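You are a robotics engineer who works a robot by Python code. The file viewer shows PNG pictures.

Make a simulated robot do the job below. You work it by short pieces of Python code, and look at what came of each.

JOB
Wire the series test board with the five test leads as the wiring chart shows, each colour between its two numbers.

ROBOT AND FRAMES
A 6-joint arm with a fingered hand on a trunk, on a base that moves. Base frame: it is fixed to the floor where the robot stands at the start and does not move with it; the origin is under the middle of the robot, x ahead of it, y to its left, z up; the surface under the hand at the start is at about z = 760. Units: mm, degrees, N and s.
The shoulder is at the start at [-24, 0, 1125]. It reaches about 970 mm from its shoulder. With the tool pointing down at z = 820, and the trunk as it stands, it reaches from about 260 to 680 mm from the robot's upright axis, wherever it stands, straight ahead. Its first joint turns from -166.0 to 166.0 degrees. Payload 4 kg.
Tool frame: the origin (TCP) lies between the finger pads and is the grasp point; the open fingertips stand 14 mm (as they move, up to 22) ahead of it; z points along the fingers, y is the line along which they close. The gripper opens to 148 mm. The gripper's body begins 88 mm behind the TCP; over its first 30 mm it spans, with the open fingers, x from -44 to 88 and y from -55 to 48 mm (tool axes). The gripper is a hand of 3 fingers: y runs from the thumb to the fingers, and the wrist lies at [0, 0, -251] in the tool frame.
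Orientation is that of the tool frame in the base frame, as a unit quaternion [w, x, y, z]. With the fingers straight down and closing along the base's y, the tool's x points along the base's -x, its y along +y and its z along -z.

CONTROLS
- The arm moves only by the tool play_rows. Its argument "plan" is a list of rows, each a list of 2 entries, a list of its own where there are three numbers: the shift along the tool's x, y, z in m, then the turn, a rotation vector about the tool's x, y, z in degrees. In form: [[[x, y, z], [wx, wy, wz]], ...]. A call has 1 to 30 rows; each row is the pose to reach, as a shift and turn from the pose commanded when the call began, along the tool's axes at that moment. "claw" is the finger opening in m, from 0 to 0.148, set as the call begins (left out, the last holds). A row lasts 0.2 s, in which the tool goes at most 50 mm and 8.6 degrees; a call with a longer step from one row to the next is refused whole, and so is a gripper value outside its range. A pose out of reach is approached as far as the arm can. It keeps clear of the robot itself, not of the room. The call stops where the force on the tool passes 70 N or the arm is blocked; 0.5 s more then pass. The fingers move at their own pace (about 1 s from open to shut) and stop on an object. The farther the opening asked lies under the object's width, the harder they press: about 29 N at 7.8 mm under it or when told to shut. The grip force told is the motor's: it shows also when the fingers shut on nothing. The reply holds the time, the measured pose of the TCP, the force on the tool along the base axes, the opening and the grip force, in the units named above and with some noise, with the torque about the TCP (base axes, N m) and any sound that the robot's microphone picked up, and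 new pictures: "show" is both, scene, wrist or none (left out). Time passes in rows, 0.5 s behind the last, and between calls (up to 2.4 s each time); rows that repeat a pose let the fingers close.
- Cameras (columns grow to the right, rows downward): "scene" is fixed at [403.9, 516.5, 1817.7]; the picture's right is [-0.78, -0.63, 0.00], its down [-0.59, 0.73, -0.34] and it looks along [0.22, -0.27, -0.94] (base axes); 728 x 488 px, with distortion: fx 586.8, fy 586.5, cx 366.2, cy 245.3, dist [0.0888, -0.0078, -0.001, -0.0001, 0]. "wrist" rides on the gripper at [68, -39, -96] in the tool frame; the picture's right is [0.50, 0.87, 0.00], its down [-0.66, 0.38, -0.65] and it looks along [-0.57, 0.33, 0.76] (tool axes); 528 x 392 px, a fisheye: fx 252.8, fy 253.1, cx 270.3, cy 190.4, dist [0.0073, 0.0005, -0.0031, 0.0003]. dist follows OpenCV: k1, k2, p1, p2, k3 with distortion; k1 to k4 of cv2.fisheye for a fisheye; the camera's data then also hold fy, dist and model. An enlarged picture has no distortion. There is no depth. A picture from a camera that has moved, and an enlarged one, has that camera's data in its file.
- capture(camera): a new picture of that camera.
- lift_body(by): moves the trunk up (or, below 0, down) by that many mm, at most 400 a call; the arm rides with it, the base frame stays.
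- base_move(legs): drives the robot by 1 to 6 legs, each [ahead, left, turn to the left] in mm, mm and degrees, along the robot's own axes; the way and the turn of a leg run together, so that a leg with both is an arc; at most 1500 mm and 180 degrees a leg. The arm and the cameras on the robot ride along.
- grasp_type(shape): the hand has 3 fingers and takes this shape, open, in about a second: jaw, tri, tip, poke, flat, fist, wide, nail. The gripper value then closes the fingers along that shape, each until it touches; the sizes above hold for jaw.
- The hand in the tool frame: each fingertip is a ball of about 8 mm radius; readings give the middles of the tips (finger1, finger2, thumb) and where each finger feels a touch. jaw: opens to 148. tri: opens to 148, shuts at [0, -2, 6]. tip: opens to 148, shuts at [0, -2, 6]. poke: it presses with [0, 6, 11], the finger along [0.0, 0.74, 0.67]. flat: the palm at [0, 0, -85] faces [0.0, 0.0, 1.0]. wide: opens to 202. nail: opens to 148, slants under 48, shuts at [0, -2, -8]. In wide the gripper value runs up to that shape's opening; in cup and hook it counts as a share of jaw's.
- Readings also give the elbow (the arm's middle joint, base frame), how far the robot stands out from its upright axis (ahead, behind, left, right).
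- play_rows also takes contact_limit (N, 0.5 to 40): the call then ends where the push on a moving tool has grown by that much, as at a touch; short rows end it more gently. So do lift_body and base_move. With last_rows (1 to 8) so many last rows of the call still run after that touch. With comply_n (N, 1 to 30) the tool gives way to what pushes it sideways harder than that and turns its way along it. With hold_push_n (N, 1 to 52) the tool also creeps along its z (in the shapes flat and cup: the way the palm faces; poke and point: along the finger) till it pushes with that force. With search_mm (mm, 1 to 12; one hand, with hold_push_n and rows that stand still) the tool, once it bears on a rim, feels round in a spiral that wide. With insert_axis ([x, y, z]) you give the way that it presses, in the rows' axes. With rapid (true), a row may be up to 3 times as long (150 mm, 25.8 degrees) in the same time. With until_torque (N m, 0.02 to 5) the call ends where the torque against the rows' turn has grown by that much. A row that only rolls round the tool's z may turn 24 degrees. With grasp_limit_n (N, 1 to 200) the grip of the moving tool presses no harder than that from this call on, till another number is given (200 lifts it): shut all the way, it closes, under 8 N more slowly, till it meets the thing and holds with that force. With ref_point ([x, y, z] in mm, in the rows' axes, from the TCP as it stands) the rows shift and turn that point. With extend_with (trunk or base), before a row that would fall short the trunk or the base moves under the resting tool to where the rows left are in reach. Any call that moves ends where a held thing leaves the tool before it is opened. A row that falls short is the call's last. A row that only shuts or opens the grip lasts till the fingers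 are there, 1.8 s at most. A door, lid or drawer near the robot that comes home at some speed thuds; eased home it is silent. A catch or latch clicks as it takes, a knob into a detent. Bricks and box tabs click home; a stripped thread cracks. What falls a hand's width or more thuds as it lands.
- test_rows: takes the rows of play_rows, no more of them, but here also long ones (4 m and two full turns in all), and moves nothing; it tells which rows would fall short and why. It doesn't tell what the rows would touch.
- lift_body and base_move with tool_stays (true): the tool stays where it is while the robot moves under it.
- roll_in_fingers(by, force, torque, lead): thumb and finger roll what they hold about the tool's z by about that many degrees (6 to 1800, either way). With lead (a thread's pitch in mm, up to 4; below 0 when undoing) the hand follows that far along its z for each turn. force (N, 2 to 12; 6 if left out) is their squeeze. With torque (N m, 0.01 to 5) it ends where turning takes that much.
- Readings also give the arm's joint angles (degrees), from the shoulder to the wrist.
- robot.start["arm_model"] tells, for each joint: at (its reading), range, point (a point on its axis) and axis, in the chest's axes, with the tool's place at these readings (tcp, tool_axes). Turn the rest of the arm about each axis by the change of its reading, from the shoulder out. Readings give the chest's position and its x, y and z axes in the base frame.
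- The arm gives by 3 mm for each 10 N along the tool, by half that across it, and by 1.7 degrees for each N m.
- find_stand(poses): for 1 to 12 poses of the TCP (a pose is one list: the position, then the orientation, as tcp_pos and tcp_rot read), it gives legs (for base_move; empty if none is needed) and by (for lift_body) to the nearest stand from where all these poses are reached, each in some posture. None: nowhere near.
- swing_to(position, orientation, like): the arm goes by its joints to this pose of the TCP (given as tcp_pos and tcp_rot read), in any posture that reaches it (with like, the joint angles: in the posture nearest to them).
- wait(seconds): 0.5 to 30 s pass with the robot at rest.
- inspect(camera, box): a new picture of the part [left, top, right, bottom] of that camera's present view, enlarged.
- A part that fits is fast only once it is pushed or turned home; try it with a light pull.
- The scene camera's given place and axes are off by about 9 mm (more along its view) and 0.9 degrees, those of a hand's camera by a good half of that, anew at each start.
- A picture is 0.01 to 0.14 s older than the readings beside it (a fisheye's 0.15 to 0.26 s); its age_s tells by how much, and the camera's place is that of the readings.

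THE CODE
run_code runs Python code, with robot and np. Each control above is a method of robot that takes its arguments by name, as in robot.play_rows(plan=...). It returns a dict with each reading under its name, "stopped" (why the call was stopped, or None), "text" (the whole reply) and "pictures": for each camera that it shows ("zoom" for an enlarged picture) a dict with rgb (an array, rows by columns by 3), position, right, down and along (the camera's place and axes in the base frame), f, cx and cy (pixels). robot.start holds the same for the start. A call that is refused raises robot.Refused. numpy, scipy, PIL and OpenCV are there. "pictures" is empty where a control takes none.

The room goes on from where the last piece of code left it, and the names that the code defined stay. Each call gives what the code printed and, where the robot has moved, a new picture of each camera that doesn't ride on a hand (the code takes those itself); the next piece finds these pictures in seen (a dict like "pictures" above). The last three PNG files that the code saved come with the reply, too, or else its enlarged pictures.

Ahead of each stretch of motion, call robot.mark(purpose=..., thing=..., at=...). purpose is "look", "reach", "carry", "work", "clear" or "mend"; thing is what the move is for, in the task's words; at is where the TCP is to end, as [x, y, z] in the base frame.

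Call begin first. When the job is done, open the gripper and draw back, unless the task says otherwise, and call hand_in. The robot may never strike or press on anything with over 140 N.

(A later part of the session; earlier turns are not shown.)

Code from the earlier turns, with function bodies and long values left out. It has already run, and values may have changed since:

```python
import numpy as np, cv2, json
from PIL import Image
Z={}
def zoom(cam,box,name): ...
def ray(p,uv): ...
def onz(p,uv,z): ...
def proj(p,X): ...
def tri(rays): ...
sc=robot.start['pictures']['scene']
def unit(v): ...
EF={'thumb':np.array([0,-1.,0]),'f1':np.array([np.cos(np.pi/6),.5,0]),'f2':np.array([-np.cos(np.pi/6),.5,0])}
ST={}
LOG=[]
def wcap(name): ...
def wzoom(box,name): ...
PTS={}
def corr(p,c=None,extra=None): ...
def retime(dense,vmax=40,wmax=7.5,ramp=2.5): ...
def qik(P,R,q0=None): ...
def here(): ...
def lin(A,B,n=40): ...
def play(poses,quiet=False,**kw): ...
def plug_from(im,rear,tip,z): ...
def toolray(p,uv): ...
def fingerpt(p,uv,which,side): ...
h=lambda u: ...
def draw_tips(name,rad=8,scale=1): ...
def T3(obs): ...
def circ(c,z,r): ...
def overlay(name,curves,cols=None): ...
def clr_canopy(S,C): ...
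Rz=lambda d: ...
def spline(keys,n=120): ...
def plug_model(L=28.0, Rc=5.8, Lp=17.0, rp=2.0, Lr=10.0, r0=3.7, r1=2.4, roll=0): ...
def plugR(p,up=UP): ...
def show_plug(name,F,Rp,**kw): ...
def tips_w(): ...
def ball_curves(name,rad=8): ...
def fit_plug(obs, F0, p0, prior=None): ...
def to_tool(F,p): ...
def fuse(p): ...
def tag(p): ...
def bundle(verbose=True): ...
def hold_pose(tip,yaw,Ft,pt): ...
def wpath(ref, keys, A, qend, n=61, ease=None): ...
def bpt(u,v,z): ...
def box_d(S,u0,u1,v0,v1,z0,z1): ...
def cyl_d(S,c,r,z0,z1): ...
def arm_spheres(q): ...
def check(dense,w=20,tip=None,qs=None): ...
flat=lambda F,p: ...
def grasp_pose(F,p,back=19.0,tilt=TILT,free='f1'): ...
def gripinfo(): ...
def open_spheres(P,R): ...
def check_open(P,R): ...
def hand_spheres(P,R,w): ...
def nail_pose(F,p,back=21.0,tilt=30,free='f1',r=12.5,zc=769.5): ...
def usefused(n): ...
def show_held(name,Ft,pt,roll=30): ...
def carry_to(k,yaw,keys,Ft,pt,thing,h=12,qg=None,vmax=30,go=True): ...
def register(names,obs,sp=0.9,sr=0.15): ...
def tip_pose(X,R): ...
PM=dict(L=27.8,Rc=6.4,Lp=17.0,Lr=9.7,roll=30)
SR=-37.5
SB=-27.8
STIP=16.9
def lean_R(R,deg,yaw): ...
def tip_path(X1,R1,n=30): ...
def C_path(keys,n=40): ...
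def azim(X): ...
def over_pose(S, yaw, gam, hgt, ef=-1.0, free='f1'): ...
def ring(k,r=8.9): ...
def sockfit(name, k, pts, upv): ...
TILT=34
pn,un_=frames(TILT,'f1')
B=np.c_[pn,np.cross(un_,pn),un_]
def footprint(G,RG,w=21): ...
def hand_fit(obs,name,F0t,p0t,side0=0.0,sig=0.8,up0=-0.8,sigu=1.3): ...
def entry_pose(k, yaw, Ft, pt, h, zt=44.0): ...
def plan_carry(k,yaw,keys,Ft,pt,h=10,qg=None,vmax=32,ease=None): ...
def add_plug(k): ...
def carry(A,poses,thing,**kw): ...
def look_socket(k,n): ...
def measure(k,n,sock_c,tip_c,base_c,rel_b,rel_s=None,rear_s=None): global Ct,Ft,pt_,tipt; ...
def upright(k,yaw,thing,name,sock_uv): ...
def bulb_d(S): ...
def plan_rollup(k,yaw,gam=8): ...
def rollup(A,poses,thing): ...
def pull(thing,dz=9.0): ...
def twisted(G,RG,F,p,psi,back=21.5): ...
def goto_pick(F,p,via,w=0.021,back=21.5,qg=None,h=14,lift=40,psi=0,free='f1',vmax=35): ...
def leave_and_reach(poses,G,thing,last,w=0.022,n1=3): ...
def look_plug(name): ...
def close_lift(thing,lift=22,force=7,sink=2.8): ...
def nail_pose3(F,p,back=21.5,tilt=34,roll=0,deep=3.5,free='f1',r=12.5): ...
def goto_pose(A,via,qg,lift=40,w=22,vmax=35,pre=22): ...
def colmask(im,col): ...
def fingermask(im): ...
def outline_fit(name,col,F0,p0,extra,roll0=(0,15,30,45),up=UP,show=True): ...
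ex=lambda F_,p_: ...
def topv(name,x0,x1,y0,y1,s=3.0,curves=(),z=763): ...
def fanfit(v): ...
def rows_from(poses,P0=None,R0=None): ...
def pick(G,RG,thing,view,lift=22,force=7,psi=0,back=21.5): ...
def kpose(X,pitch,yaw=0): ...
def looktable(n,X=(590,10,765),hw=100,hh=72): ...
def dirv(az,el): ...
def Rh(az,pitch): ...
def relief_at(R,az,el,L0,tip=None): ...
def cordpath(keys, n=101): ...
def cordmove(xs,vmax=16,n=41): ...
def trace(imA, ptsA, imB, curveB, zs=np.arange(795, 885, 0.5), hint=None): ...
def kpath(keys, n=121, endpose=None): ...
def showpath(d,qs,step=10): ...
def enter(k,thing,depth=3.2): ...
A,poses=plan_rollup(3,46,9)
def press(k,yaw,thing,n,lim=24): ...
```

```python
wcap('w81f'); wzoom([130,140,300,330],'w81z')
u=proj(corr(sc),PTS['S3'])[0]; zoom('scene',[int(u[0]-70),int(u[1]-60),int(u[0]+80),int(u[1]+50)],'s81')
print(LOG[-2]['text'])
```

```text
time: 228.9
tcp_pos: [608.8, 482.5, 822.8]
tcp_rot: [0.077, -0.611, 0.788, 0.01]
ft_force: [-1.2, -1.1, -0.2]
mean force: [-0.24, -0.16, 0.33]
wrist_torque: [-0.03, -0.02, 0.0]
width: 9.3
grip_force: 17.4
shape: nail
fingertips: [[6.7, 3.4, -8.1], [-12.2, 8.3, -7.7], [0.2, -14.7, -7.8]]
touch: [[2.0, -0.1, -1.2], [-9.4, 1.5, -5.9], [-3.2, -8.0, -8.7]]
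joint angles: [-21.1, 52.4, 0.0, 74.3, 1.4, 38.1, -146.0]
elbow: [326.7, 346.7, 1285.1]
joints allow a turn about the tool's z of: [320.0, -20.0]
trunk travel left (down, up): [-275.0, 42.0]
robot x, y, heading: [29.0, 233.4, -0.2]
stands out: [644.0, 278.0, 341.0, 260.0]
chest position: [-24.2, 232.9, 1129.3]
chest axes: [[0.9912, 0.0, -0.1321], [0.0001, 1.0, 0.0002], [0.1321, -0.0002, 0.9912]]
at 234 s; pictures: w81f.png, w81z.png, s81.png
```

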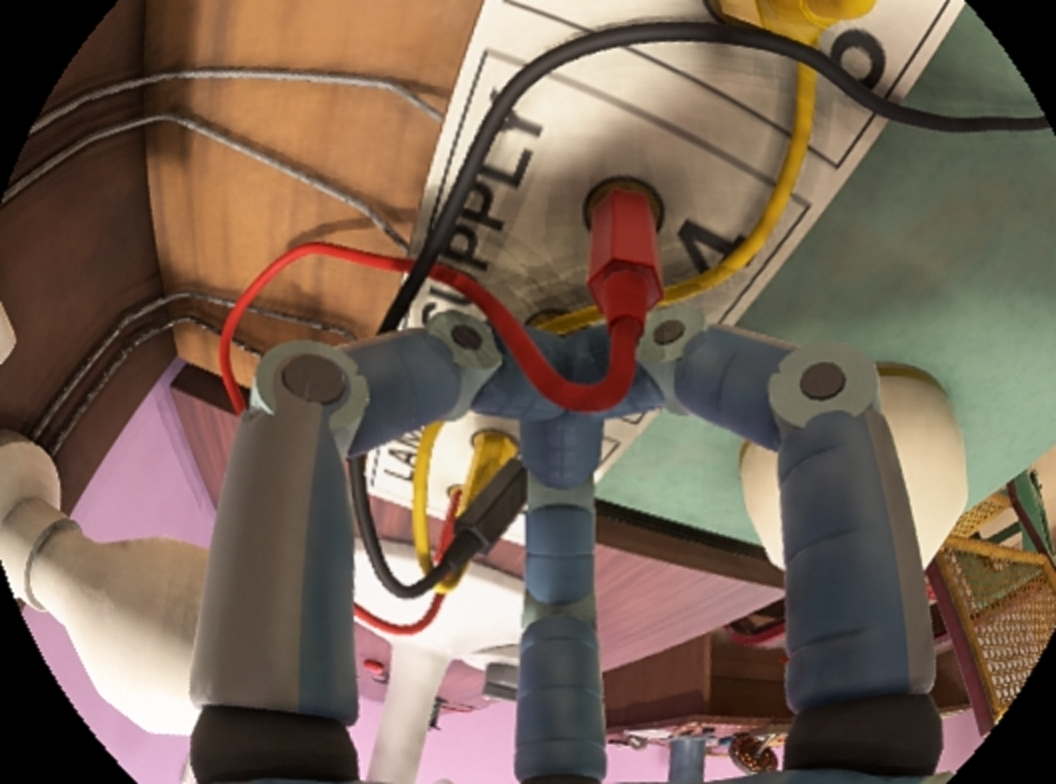

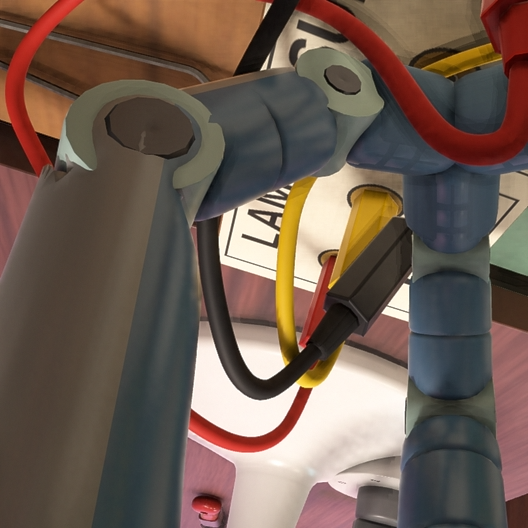

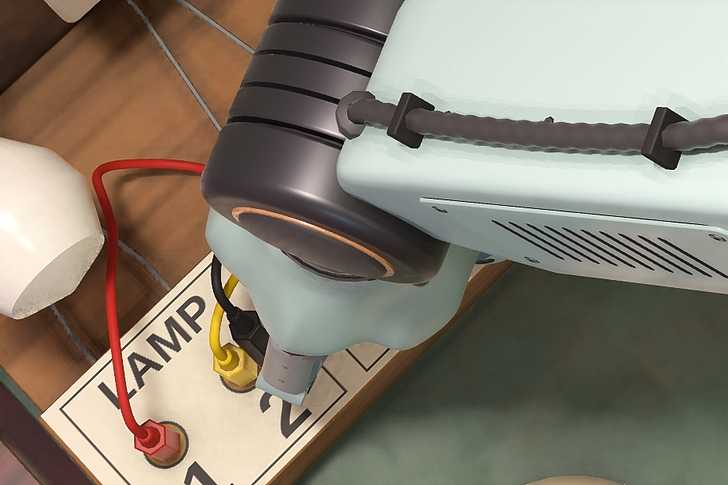

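```python
X=onz(corr(Z['s81']),(245,330),835); u=proj(corr(sc),X)[0]; zoom('scene',[int(u[0]-21),int(u[1]-15),int(u[0]+21),int(u[1]+15)],'s81z')
wzoom([190,200,300,310],'w81y')
```

```text
at 236 s; pictures: s81z.png, w81y.png
```

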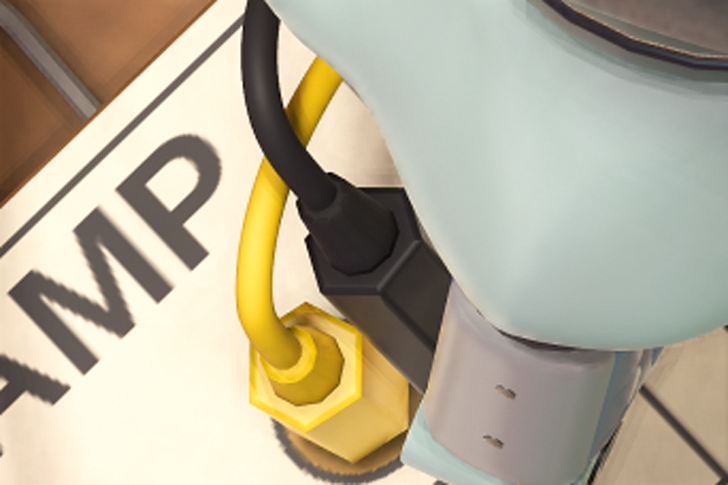

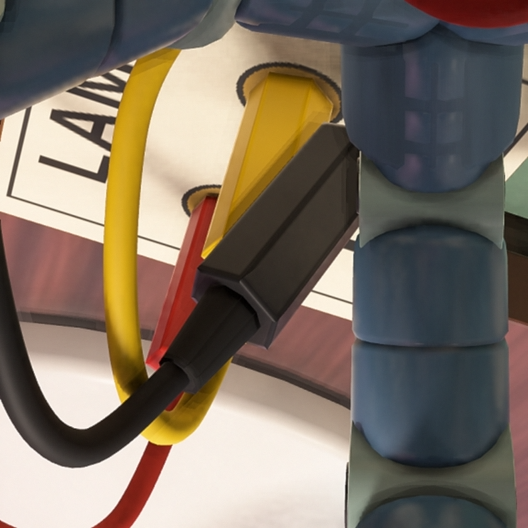

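```python
Xr,e=tri([ray(corr(Z['s81z']),(316,194)),ray(corr(Z['w81y']),(176,376))]); print('relief end',Xr,e)
Xb,e=tri([ray(corr(Z['s81z']),(360,238)),ray(corr(Z['w81y']),(232,305))]); print('rear',Xb,e)
p0=unit(Xb-Xr); F0=Xb+p0*27.8
Fk,pk=fit_plug([('s81z',SR,(316,194)),('s81z',SB,(360,238)),('w81y',SR,(176,376)),('w81y',SB,(232,305)),('w81y',0,(352,165)),('s81z',None,(440,335))],F0,p0,None)
print('face',Fk,'dir',pk,'tip',Fk+pk*17,'rear',Fk+pk*SB)
Image.fromarray(np.hstack([overlay('w81y',[Fk+c@plugR(pk).T for c in plug_model(**PM)],[(255,0,255)])[:485],overlay('s81z',[Fk+c@plugR(pk).T for c in plug_model(**PM)],[(255,0,255)])])).save('fit.png')
S_=hand_spheres(ST['P'],ST['R'],0); print(S_[24:40].round(0)); print(EF)
```

```text
relief end [621.01 520.68 849.43] [np.float64(0.03797833180302948), np.float64(0.03797833180326877)]
rear [616.91 521.29 839.51] [np.float64(0.046110157747213644), np.float64(0.04611015774718963)]
res [ 0.9  0.4 -1.2  0.5  0.7 -2.2 -1.   1.8 -0.7  0.8  0.7] sd [0.3  0.18 0.22] [0.44 0.62]
face [605.72 524.21 814.72] dir [-0.41  0.1  -0.91] tip [598.83 525.83 799.26] rear [617.   521.55 839.99]
[[602. 474. 817.  10.]
 [600. 472. 817.  10.]
 [598. 470. 818.  10.]
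 [596. 467. 818.  10.]
 [594. 465. 819.  10.]
 [592. 463. 819.  10.]
 [589. 461. 820.  10.]
 [587. 459. 820.  10.]
 [587. 459. 820.  10.]
 [584. 456. 824.  11.]
 [581. 453. 827.  11.]
 [578. 450. 830.  11.]
 [576. 447. 834.  11.]
 [573. 444. 837.  11.]
 [570. 441. 840.  11.]
 [567. 438. 843.  12.]]
{'thumb': array([ 0., -1.,  0.]), 'f1': array([0.87, 0.5 , 0.  ]), 'f2': array([-0.87,  0.5 ,  0.  ])}
at 236 s; pictures: fit.png
```

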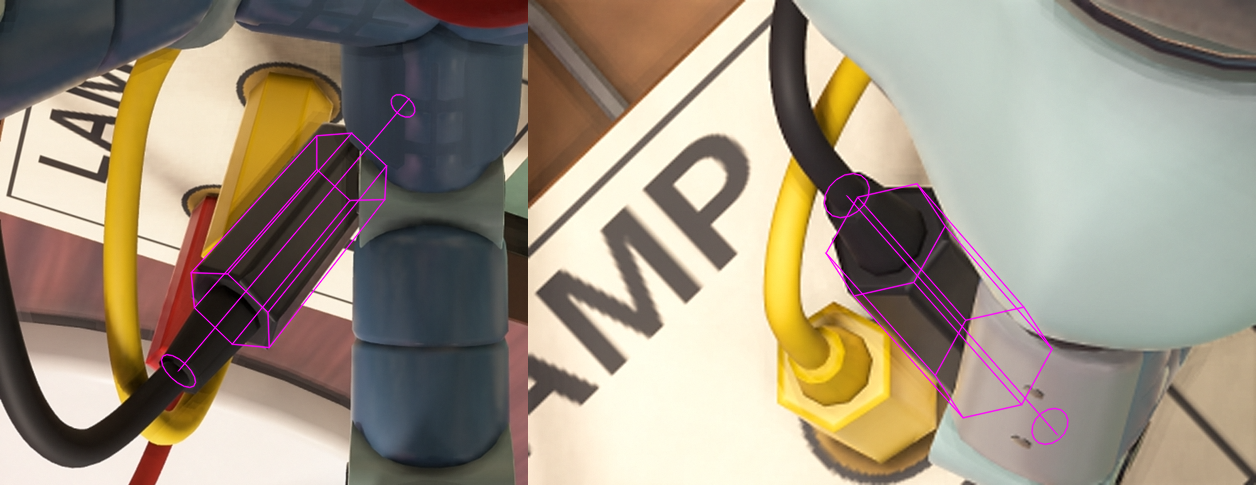

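```python
P0,R0=here()
up=[(P0+[-min(dz,20)*0.15,0,dz],R0) for dz in (3,9,18,29,40,51,60,66,69)]
robot.mark(purpose='mend',thing='black test lead',at=up[-1][0].round().tolist())
r=play(up); wcap('w82f'); wzoom([200,60,380,260],'w82')
u=proj(corr(sc),PTS['S3']+[0,15,15])[0]; zoom('scene',[int(u[0]-50),int(u[1]-40),int(u[0]+55),int(u[1]+35)],'s82')
```

```text
time: 238.3 | tcp_pos: [605.0, 481.3, 879.8] | tcp_rot: [0.077, -0.611, 0.788, 0.01] | ft_force: [0.4, -0.3, 0.0] | wrist_torque: [0.04, -0.03, 0.03] | width: 0.0 | grip_force: 25.7 | fingertips: [[6.2, 4.8, -6.7], [-4.5, 3.6, -5.8], [0.4, -5.2, -6.8]] | joint angles: [-21.4, 46.2, 0.0, 76.3, 1.2, 42.3, -145.4] | joints allow a turn about the tool's z of: [310.0, -20.0]
at 239 s; pictures: scene, w82f.png, w82.png, s82.png
```

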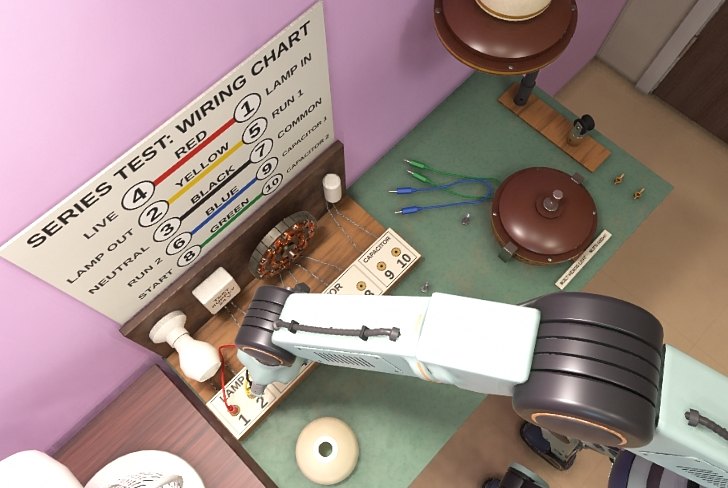

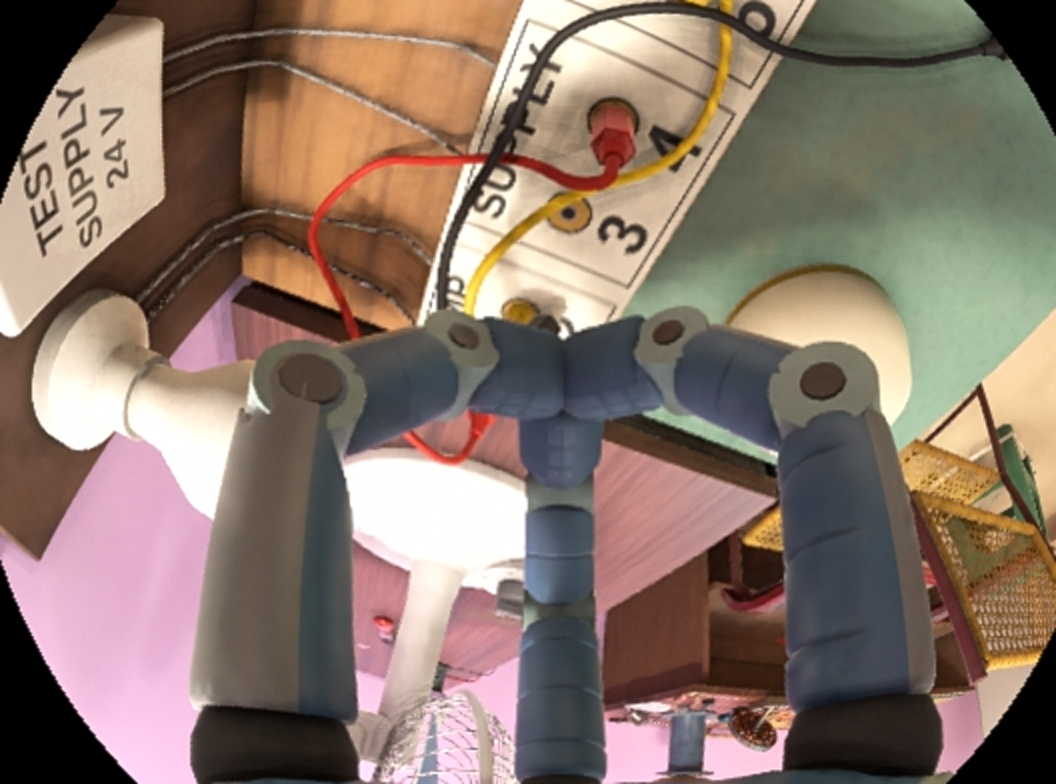

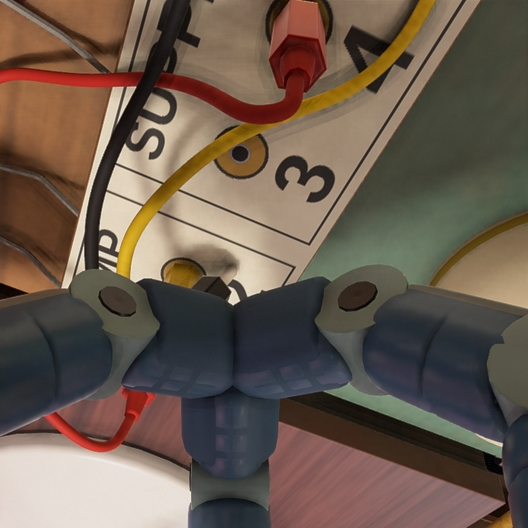

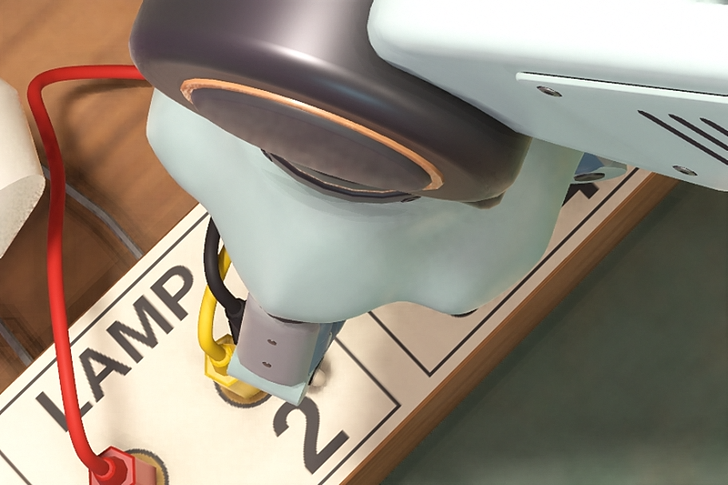

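```python
a,b=plug_from('s74',(578,230),(663,226),765.5); print(a,b,np.linalg.norm(a-b))
wzoom([440,0,528,70],'w82k')
```

```text
[470.43 329.46 765.5 ] [440.31 303.23 765.5 ] 39.94975837948955
at 241 s; pictures: w82k.png
```

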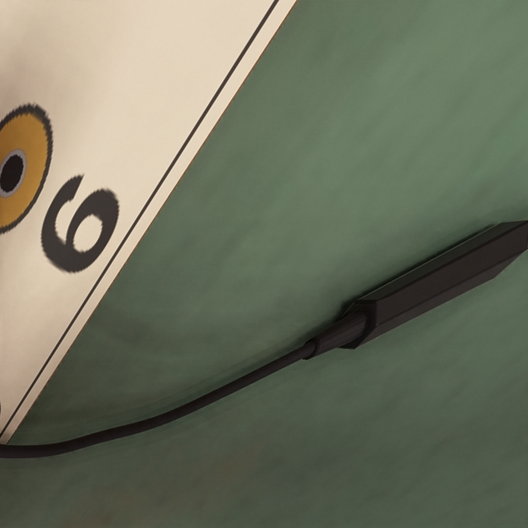

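```python
def rest(F,p):  # lowest of tip / front edge rests on the table
    low=min(F[2]+17*p[2]-2.0,F[2]-5.5*np.sqrt(1-p[2]**2)); return [(low-760)/0.5,p[2]/0.3]
F,p=fit_plug([('w82k',SB,(362,325)),('w82k',SR,(311,349)),('w82k',0,(506,246))],np.array([455,318,766.]),unit(np.array([-.75,-.65,-0.1])),rest); print(F,p)
F2,p2=fit_plug([('w82k',SB,(362,325)),('w82k',SR,(311,349)),('w82k',0,(506,246))],np.array([455,318,766.]),unit(np.array([-.75,-.65,-0.1])),flat); print(F2,p2)
Image.fromarray(overlay('w82k',[F+c@plugR(p).T for c in plug_model(**PM)],[(255,0,255)])).save('fit.png')
ph=unit(np.r_[p[:2],0]); G,RG=nail_pose(F,ph,21.5,TILT); print(qik(G,RG,np.array([-10,45,0,90,0,60,-150.])))
```

```text
res [-1.4  0.   1.1 -0.   0.2 -0.  -0.5  0.5] sd [0.95 0.36 0.5 ] [1.24 1.68]
[449.69 323.27 765.5 ] [-0.69 -0.72 -0.06]
res [-1.9 -0.1  0.3 -0.4  1.4  0.5 -0.6  0.5] sd [0.72 0.36 0.5 ] [1.1  0.55]
[448.57 323.21 765.42] [-0.7  -0.71 -0.01]
(array([ -19.55,   59.49,    0.  ,   79.23,  -18.46,   66.61, -134.03]), np.float64(2.6355027747015723e-13))
at 241 s; pictures: fit.png
```

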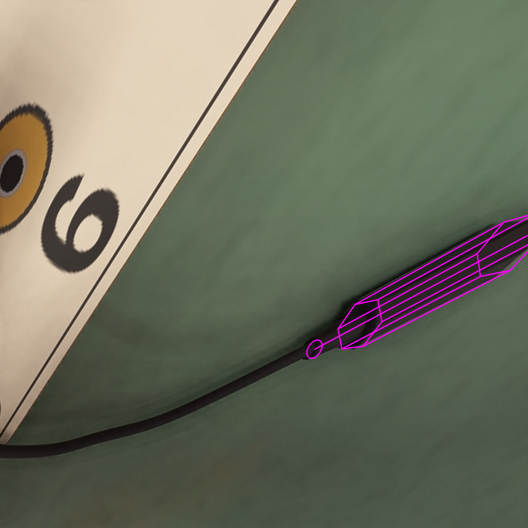

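```python
F,p=F2,unit(np.r_[p2[:2],0])
G,RG,poses=goto_pick(F,p,via=[(0.3,(560,445,885)),(0.6,(490,365,850))],qg=[-19,59,0,79,-18,66,-134],lift=0,h=15)
robot.mark(purpose='reach',thing='black test lead',at=G.round().tolist())
r=play(poses,claw=0.022,grasp_limit_n=200); look_plug('w83')
```

```text
goal joints [ -19.42   57.62    0.     80.23  -17.83   67.54 -133.82] 0.0
clear: {'table': (12.4, 1.0), 'strip': (15.9, 1.0), 'base': (22.9, 1.0), 'root4': (22.3, 0.11), 'root5': (26.7, 0.34)}
clear: {'table': (-2.6, 0.0), 'strip': (15.9, 0.0), 'base': (16.5, 0.0)}
10 every row is in reach
time: 245.5 | tcp_pos: [458.7, 332.4, 782.2] | tcp_rot: [-0.291, -0.585, 0.756, -0.041] | ft_force: [0.7, 0.7, 0.6] | wrist_torque: [0.01, -0.01, 0.03] | width: 20.8 | grip_force: 0.0 | fingertips: [[17.0, 9.1, -8.5], [-15.9, 8.5, -8.2], [-0.2, -18.7, -7.8]] | joint angles: [-19.7, 57.8, 0.0, 79.6, -17.8, 68.1, -133.6] | joints allow a turn about the tool's z of: [300.0, -30.0]
hand off goal [ 1.56  2.07 15.87]
at 246 s; pictures: scene, w83.png, w83f.png, fit.png
```

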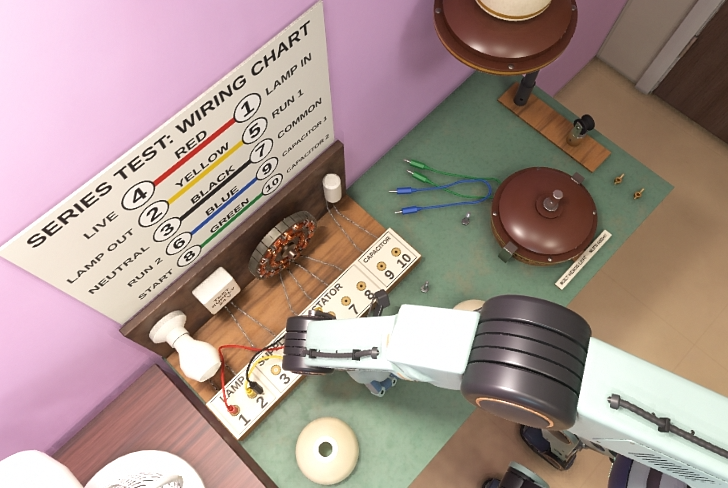

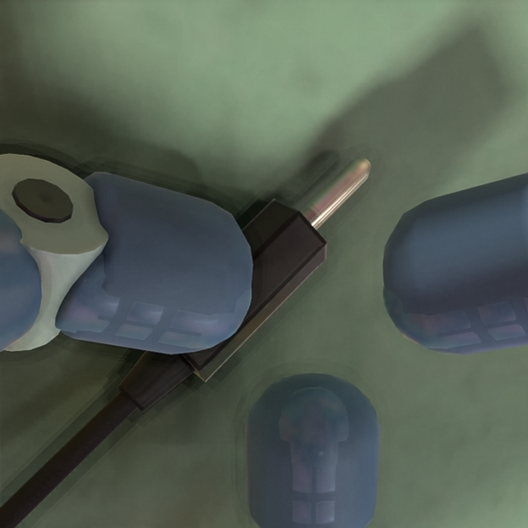

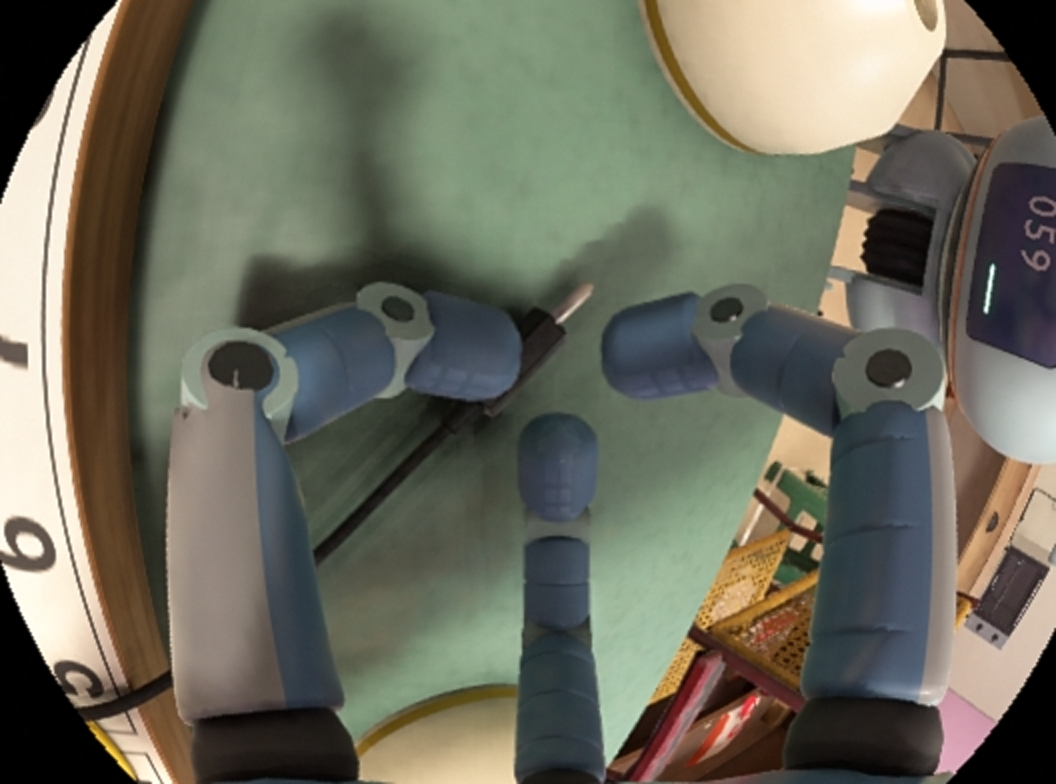

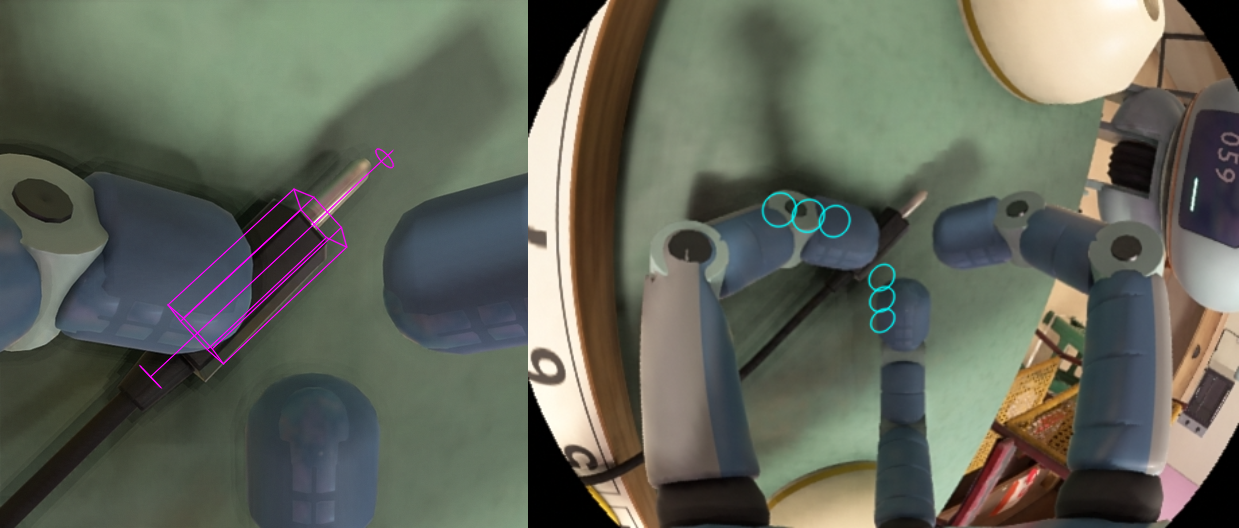

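```python
F,p=fit_plug([('w83',STIP,(368,161)),('w83',SR,(131,397)),('w83',None,(311,219)),('w83',0,(301,228))],F,p,flat); print(F,p)
Image.fromarray(overlay('w83',[F+c@plugR(p).T for c in plug_model(**PM)],[(255,0,255)])).save('fit.png')
G,RG=nail_pose(F,unit(np.r_[p[:2],0]),back=21.5,tilt=TILT)
ok=pick(G,RG,'black test lead','w83')
wzoom([225,110,345,240],'w84')
u=proj(corr(sc),PTS['S3']+[0,-10,15])[0]; zoom('scene',[int(u[0]-50),int(u[1]-40),int(u[0]+55),int(u[1]+35)],'s84')
```

```text
res [ 0.9 -0.5  0.3 -0.3  0.2 -0.9  1.   0.4  0.2] sd [0.34 0.24 0.46] [0.73 0.57]
[452.21 325.5  765.49] [-0.68 -0.74 -0.  ]
touch [-0.43 -2.02  1.54] stopped in row 11: the force on the tool changed by as much as was asked; the commanded pose now lies on the row's line, as far along as the tool got [-0.7, 0.4, 0.8]
tips [[11.2, 0.6, 17.8], [-12.5, -15.3, 1.5], [-13.3, 17.1, 1.8]] touch [None, None, [-24.6, 34.9, -8.0]]
closed [-0.13 -1.02 -0.36] [0.3, -1.1, 5.2] 11.7 0.7
tips [[3.0, 0.3, 15.1], [-9.9, -12.6, 4.3], [-11.0, 11.1, 4.0]] touch [None, [-9.1, -5.5, 1.0], [-22.0, 29.4, -6.5]]
grip [0.1, 0.0, 4.9] 9.8 6.5
tips [[0.1, -0.4, 13.7], [-9.5, -11.9, 3.0], [-9.5, 10.7, 3.0]] touch [[-0.2, 0.4, 5.2], [-7.1, -5.5, -2.5], [-8.4, 5.0, -2.3]]
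time: 251.6 | tcp_pos: [459.8, 333.9, 786.6] | tcp_rot: [-0.288, -0.597, 0.747, -0.042] | ft_force: [0.1, 0.0, -0.4] | wrist_torque: [0.0, -0.01, 0.02] | width: 9.8 | grip_force: 4.6 | fingertips: [[8.7, 4.8, -8.8], [-11.3, 7.2, -7.8], [0.3, -14.3, -8.4]] | touch: [[3.6, 3.0, -1.9], [-9.6, 0.7, -2.1], [-3.7, -9.2, -4.2]] | joint angles: [-19.9, 57.1, 0.0, 80.2, -18.4, 67.8, -134.8] | joints allow a turn about the tool's z of: [300.0, -30.0]
tips [[3.3, 0.2, 12.9], [-9.5, -11.9, 3.0], [-10.4, 12.5, 3.1]] touch [[2.8, -0.8, 4.2], [-7.8, -5.4, -2.7], [-8.8, 6.1, -0.9]]
at 252 s; pictures: scene, fit.png, w84.png, s84.png
```

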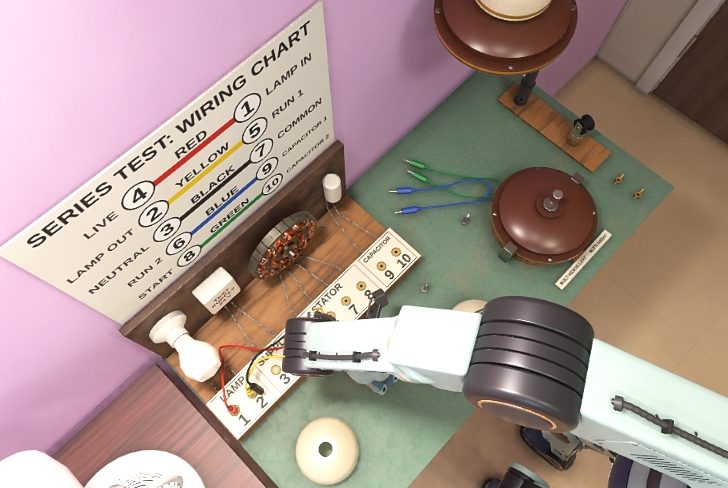

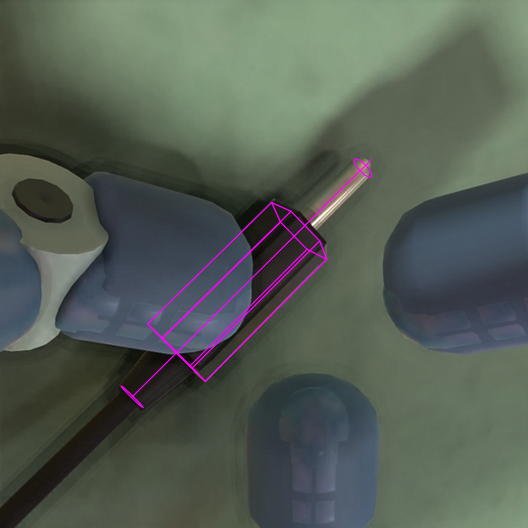

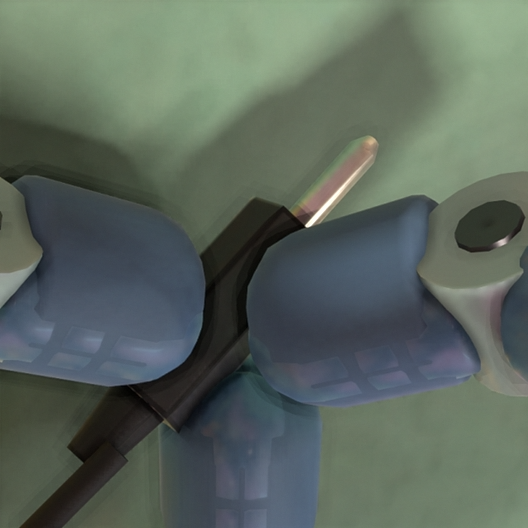

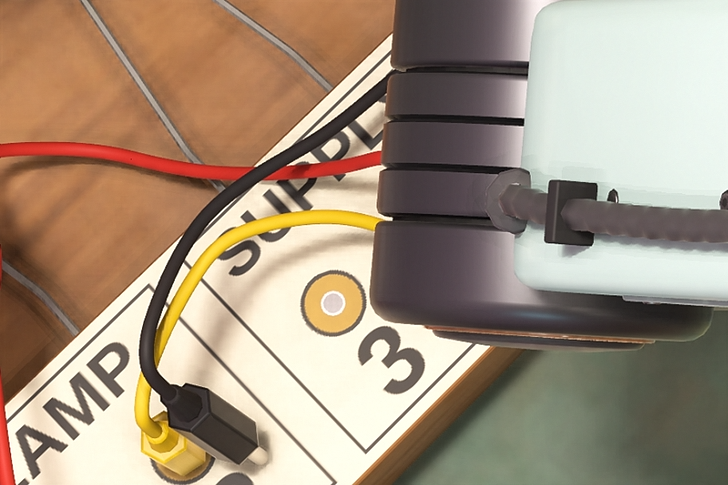

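```python
Ft,pt_=hand_fit([('w84',STIP,(375,138)),('w84',SR,(93,457)),('w84',None,(304,214))],'w84',B@[13,0,0],pn); tipt=Ft+pt_*17; relt=Ft+pt_*SR
A=entry_pose(7,0,Ft,pt_,14); qe,e=qik(*A,[-10,45,0,110,20,-25,-125]); print(A[0],qe,e)
WQ={}
for P_,az,pi in [((520,420,960),205,-42),((560,505,1125),195,-58),((392,438,1057),195,-55),((500,370,950),195,-62)]:
    q,e=qik(np.array(P_,float),Rh(az,pi),np.array([-20,10,0,110,-10,30,-100.])); print(P_,q.round(0),round(e,2)); WQ[P_]=q[4:]
```

```text
res [-0.7 -0.5 -0.1 -0.2 -0.7  0.1 -0.1 -0.3] sd [0.42 0.27 0.6 ] [1.16 1.61]
face [13.49  1.44 -3.1 ] dir [ 1.    0.05 -0.09] angle to z 51.2
[594.8  318.11 844.62] [ -11.31   40.01    0.    118.27   17.63  -30.51 -124.6 ] 3.718589420457949e-13
(520, 420, 960) [ -20.   26.    0.  101.   -3.   39. -123.] 0.0
(560, 505, 1125) [-30.  17.   0.  89. -14.  45. -98.] 0.0
(392, 438, 1057) [-33.  -2.   0. 127. -22.  29. -85.] 0.0
(500, 370, 950) [-16.  17.   0. 126. -46.   3. -74.] 0.0
at 252 s; pictures: none, as the robot has not moved
```

```python
q0=ST['q'][4:]
keys=[(0,q0,ST['P']),(0.08,(-16,63,-134),(468,343,835)),(0.2,(-5,42,-124),(515,415,962)),(0.3,(-10,42,-106),(556,492,1065)),(0.37,(-14,45,-98),(556,503,1122)),(0.47,(-18,38,-92),(470,466,1122)),
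      (0.56,(-20,30,-87),(398,436,1082)),(0.61,(-19,27,-87),(392,432,1050)),(0.68,(-14,18,-92),(420,412,1012)),(0.78,(0,-2,-106),(495,368,955)),(0.88,(12,-21,-119),(566,329,902)),(0.95,(16,-28,-123),(591,319,872)),(1,qe[4:],A[0])]
d,qs=kpath(keys,n=141,endpose=A); showpath(d,qs,10); check(d[5:],6,tip=tipt,qs=qs[5:])
K2=np.array([465,425,765.])
for i in range(90,141,10): P_,R_=d[i]; print(i,(R_.T@unit(K2-P_)@B).round(2),np.linalg.norm(K2-P_).round(0))
DP=d; poses=retime(DP[:54],vmax=28,wmax=7,ramp=3); print(len(poses),poses[-1][0],robot.test_rows(plan=rows_from(retime(DP,vmax=50,wmax=12)[:30]))['text'].split('\n')[0])
robot.mark(purpose='mend',thing='black test lead',at=poses[-1][0].round().tolist())
r=play(poses); gripinfo(); looktable(85,(590,500,830),80,60)
```

```text
0 [460. 334. 787.] [ -20.   57.    0.   80.  -18.   68. -135.] pin az -130.0 g [ 0.  0. -1.]
10 [467. 341. 829.] [ -19.   49.    0.   86.  -16.   64. -134.] pin az -132.0 g [ 0.11 -0.02 -0.99]
20 [489. 374. 897.] [ -19.   35.    0.   96.   -9.   51. -130.] pin az -140.0 g [ 0.42 -0.04 -0.91]
30 [521. 426. 977.] [ -21.   25.    0.   99.   -5.   42. -122.] pin az -148.0 g [ 0.66 -0.02 -0.75]
40 [ 554.  486. 1052.] [ -27.   22.    0.   92.   -9.   42. -108.] pin az -153.0 g [ 0.78 -0.01 -0.62]
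50 [ 556.  503. 1119.] [-30.  17.   0.  90. -13.  45. -99.] pin az -157.0 g [ 0.84 -0.01 -0.55]
60 [ 514.  485. 1122.] [-31.  10.   0. 100. -17.  42. -94.] pin az -157.0 g [ 0.84 -0.01 -0.54]
70 [ 442.  454. 1115.] [-33.  -1.   0. 117. -19.  35. -90.] pin az -159.0 g [ 0.85  0.   -0.52]
80 [ 396.  435. 1075.] [-33.  -4.   0. 127. -20.  29. -87.] pin az -162.0 g [ 0.84  0.02 -0.55]
90 [ 401.  425. 1032.] [-29.   1.   0. 129. -17.  23. -89.] pin az -167.0 g [ 0.81  0.05 -0.58]
100 [442. 398. 993.] [-21.   7.   0. 130. -10.  12. -96.] pin az -180.0 g [ 0.84  0.12 -0.53]
110 [499. 366. 952.] [ -15.   16.    0.  128.    1.   -3. -107.] pin az 167.0 g [ 0.89  0.16 -0.43]
120 [553. 335. 913.] [ -11.   26.    0.  125.   10.  -18. -117.] pin az 162.0 g [ 0.94  0.12 -0.3 ]
130 [586. 321. 882.] [ -11.   34.    0.  121.   15.  -26. -122.] pin az 166.0 g [ 0.97  0.08 -0.22]
140 [595. 318. 845.] [ -11.   40.    0.  118.   18.  -31. -125.] pin az 180.0 g [ 0.98  0.04 -0.21]
clear: {'strip': (11.9, 1.0), 'base': (33.9, 1.0), 'root5': (33.5, 1.0)}
90 [ 0.66  0.1  -0.75] 275.0
100 [ 0.78  0.01 -0.63] 230.0
110 [ 0.95 -0.15 -0.28] 199.0
120 [ 0.91 -0.36  0.19] 194.0
130 [ 0.75 -0.46  0.48] 198.0
140 [ 0.59 -0.52  0.61] 186.0
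18 [ 554.77  502.47 1122.  ] every row is in reach
time: 255.6 | tcp_pos: [552.4, 501.2, 1123.0] | tcp_rot: [0.202, -0.378, 0.903, -0.03] | ft_force: [-0.8, 0.1, -0.1] | wrist_torque: [-0.01, 0.02, -0.01] | width: 10.3 | grip_force: 4.6 | fingertips: [[9.4, 5.3, -10.5], [-11.3, 7.2, -7.8], [0.3, -14.3, -8.4]] | touch: [[3.8, 1.5, -2.9], [-9.5, -0.3, -3.2], [-4.2, -9.0, -2.8]] | joint angles: [-30.5, 16.2, 0.0, 90.7, -14.2, 44.5, -97.7] | joints allow a turn about the tool's z of: [270.0, -70.0]
tips [[3.1, 0.1, 14.7], [-9.5, -11.9, 3.0], [-10.4, 12.5, 3.1]] touch [[1.7, 0.6, 4.7], [-8.7, -4.5, -2.0], [-8.3, 5.7, -2.2]]
at 256 s; pictures: scene, w85f.png, s85.png
```

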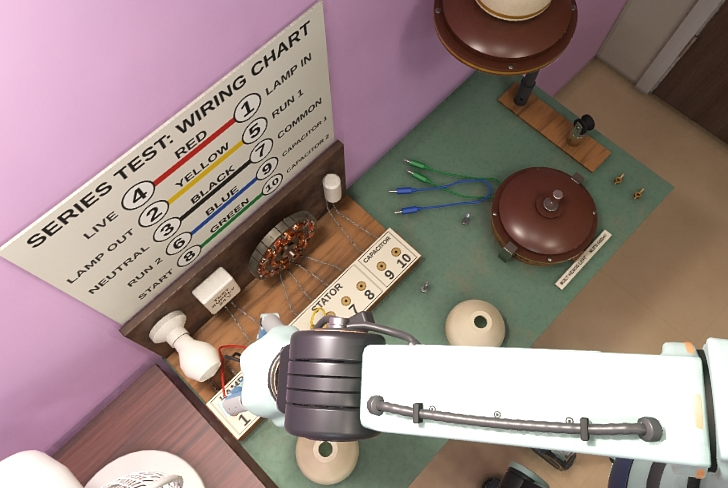

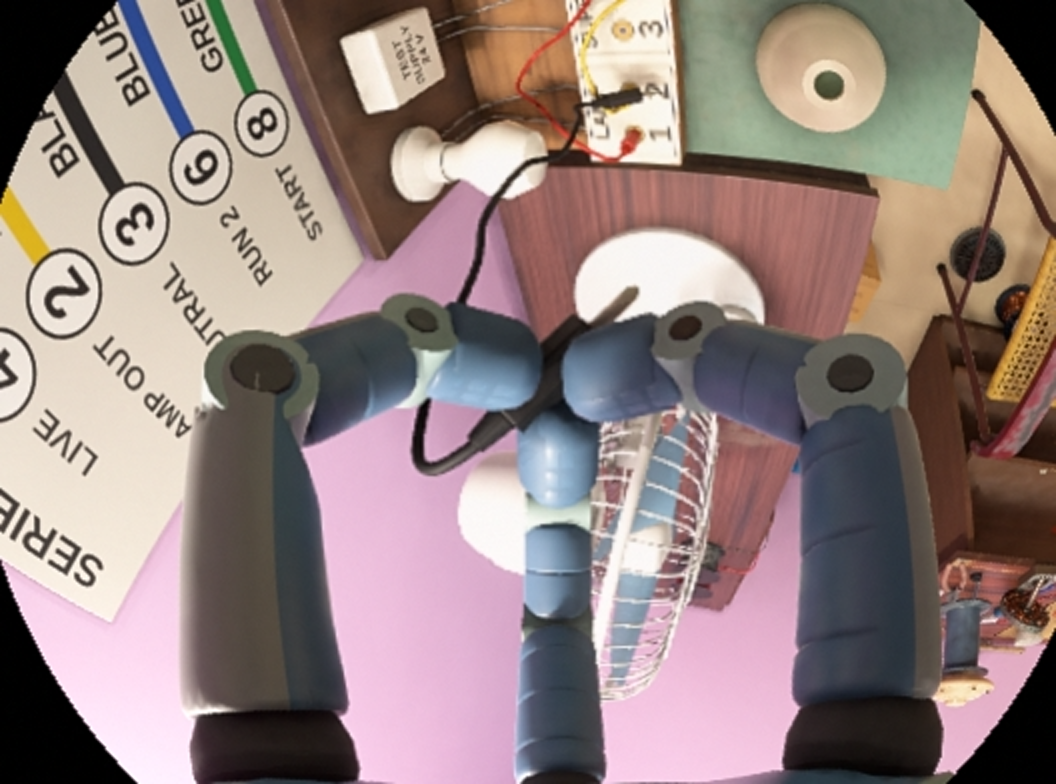

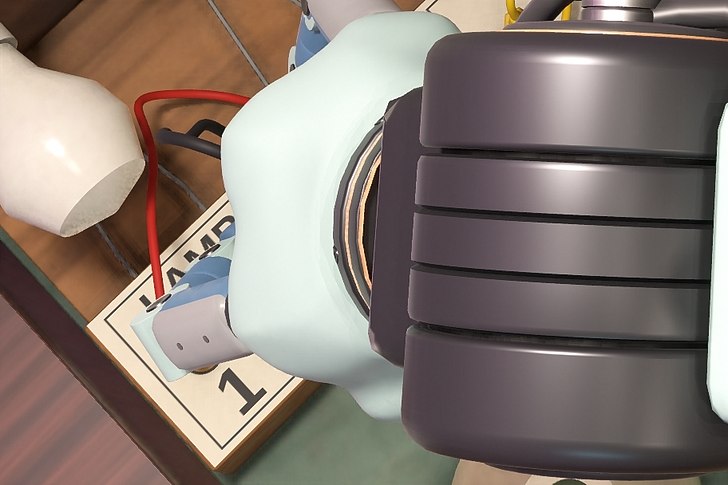

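```python
wzoom([275,20,345,90],'w85')
```

```text
at 256 s; pictures: w85.png
```

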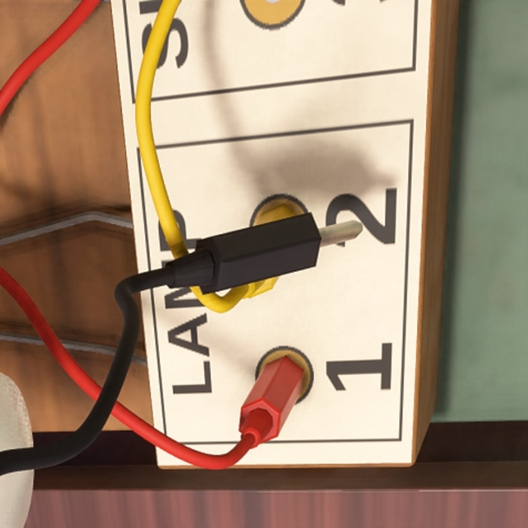

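```python
for z0 in (800,815,830,845):
    T0=onz(corr(Z['w85']),(361,228),z0)
    Fk,pk=fit_plug([('w85',STIP,(361,228)),('w85',SB,(207,266)),('w85',SR,(168,274)),('w85',0,(312,240))],T0+[8,0,15],unit(np.array([-.5,0,-.85])),lambda F,p:[((F+p*17)[2]-z0)/0.5])
    print(z0,'tip',(Fk+17*pk).round(0),'rear',(Fk+SB*pk).round(0),pk)
print('relief k1',ST['P']+ST['R']@relt)
```

```text
res [ 1.6 -0.3 -0.3 -0.2  1.3 -0.1 -2.6  0.6  0.4] sd [0.36 0.43 0.77] [0.89 2.81]
800 tip [591. 537. 800.] rear [626. 531. 827.] [-0.78  0.14 -0.61]
res [ 1.6 -0.3 -0.3 -0.2  1.2 -0.  -2.4  0.6  0.3] sd [0.35 0.4  0.66] [0.79 2.05]
815 tip [588. 533. 815.] rear [620. 525. 845.] [-0.72  0.17 -0.68]
res [ 1.5 -0.3 -0.2 -0.3  1.   0.  -2.3  0.5  0.2] sd [0.34 0.38 0.61] [0.73 1.63]
830 tip [585. 528. 830.] rear [614. 520. 863.] [-0.66  0.18 -0.73]
res [ 1.5 -0.3 -0.2 -0.3  0.9  0.  -2.2  0.5  0.1] sd [0.33 0.36 0.57] [0.68 1.37]
845 tip [581. 524. 845.] rear [609. 515. 879.] [-0.61  0.2  -0.77]
relief k1 [ 564.5   505.11 1143.16]
at 256 s; pictures: none, as the robot has not moved
```

```python
keys=[(0.37,ST['q'][4:],ST['P']),(0.47,(-18,38,-93),(478,440,1128)),(0.56,(-19,30,-89),(402,408,1088)),(0.61,(-18,27,-90),(394,404,1052)),(0.68,(-13,18,-96),(420,392,1012)),(0.78,(0,-2,-110),(495,358,955)),(0.88,(12,-21,-121),(566,327,902)),(0.95,(16,-28,-124),(591,319,872)),(1,qe[4:],A[0])]
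d,qs=kpath(keys,n=101,endpose=A); check(d,6,tip=tipt,qs=qs)
poses=retime(d,vmax=25,wmax=7,ramp=3); print(len(poses),robot.test_rows(plan=rows_from(poses[:30]))['text'].split('\n')[0])
r=carry(A,poses,'black test lead'); looktable(86,(540,370,790),85,62); look_socket(7,86)
```

```text
clear: {'strip': (11.9, 1.0), 'base': (33.9, 1.0), 'root5': (33.5, 1.0)}
25 every row is in reach
time: 260.3 | tcp_pos: [487.9, 362.7, 959.3] | tcp_rot: [0.251, -0.281, 0.926, 0.004] | ft_force: [-0.6, 0.4, -0.5] | wrist_torque: [0.04, -0.02, -0.04] | width: 9.4 | grip_force: 4.6 | fingertips: [[7.3, 5.6, -9.9], [-9.4, 6.9, -9.1], [0.3, -14.3, -8.4]] | touch: [[2.5, 3.1, -3.0], [-9.1, -0.8, -3.4], [-3.4, -8.9, -2.3]] | joint angles: [-14.7, 14.1, 0.0, 128.7, -11.3, 0.9, -98.5] | out of reach, approached as far as the arm can: row 17 (row 17: the arm can't take that pose from this posture; short by 12.0 mm and 2.0 degrees) | joints allow a turn about the tool's z of: [350.0, -220.0]
tips [[2.0, -1.2, 13.3], [-9.0, -10.7, 4.9], [-10.4, 12.5, 3.1]] touch [[1.4, -1.4, 4.6], [-8.8, -3.9, -1.8], [-7.4, 6.0, -2.2]]
off [-106.9    44.59  114.68]
w86b socket predicted at [  -4. -390.]
w86c socket predicted at [-343. -494.]
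at 260 s; pictures: scene, w86b.png, w86c.png, s86.png
```

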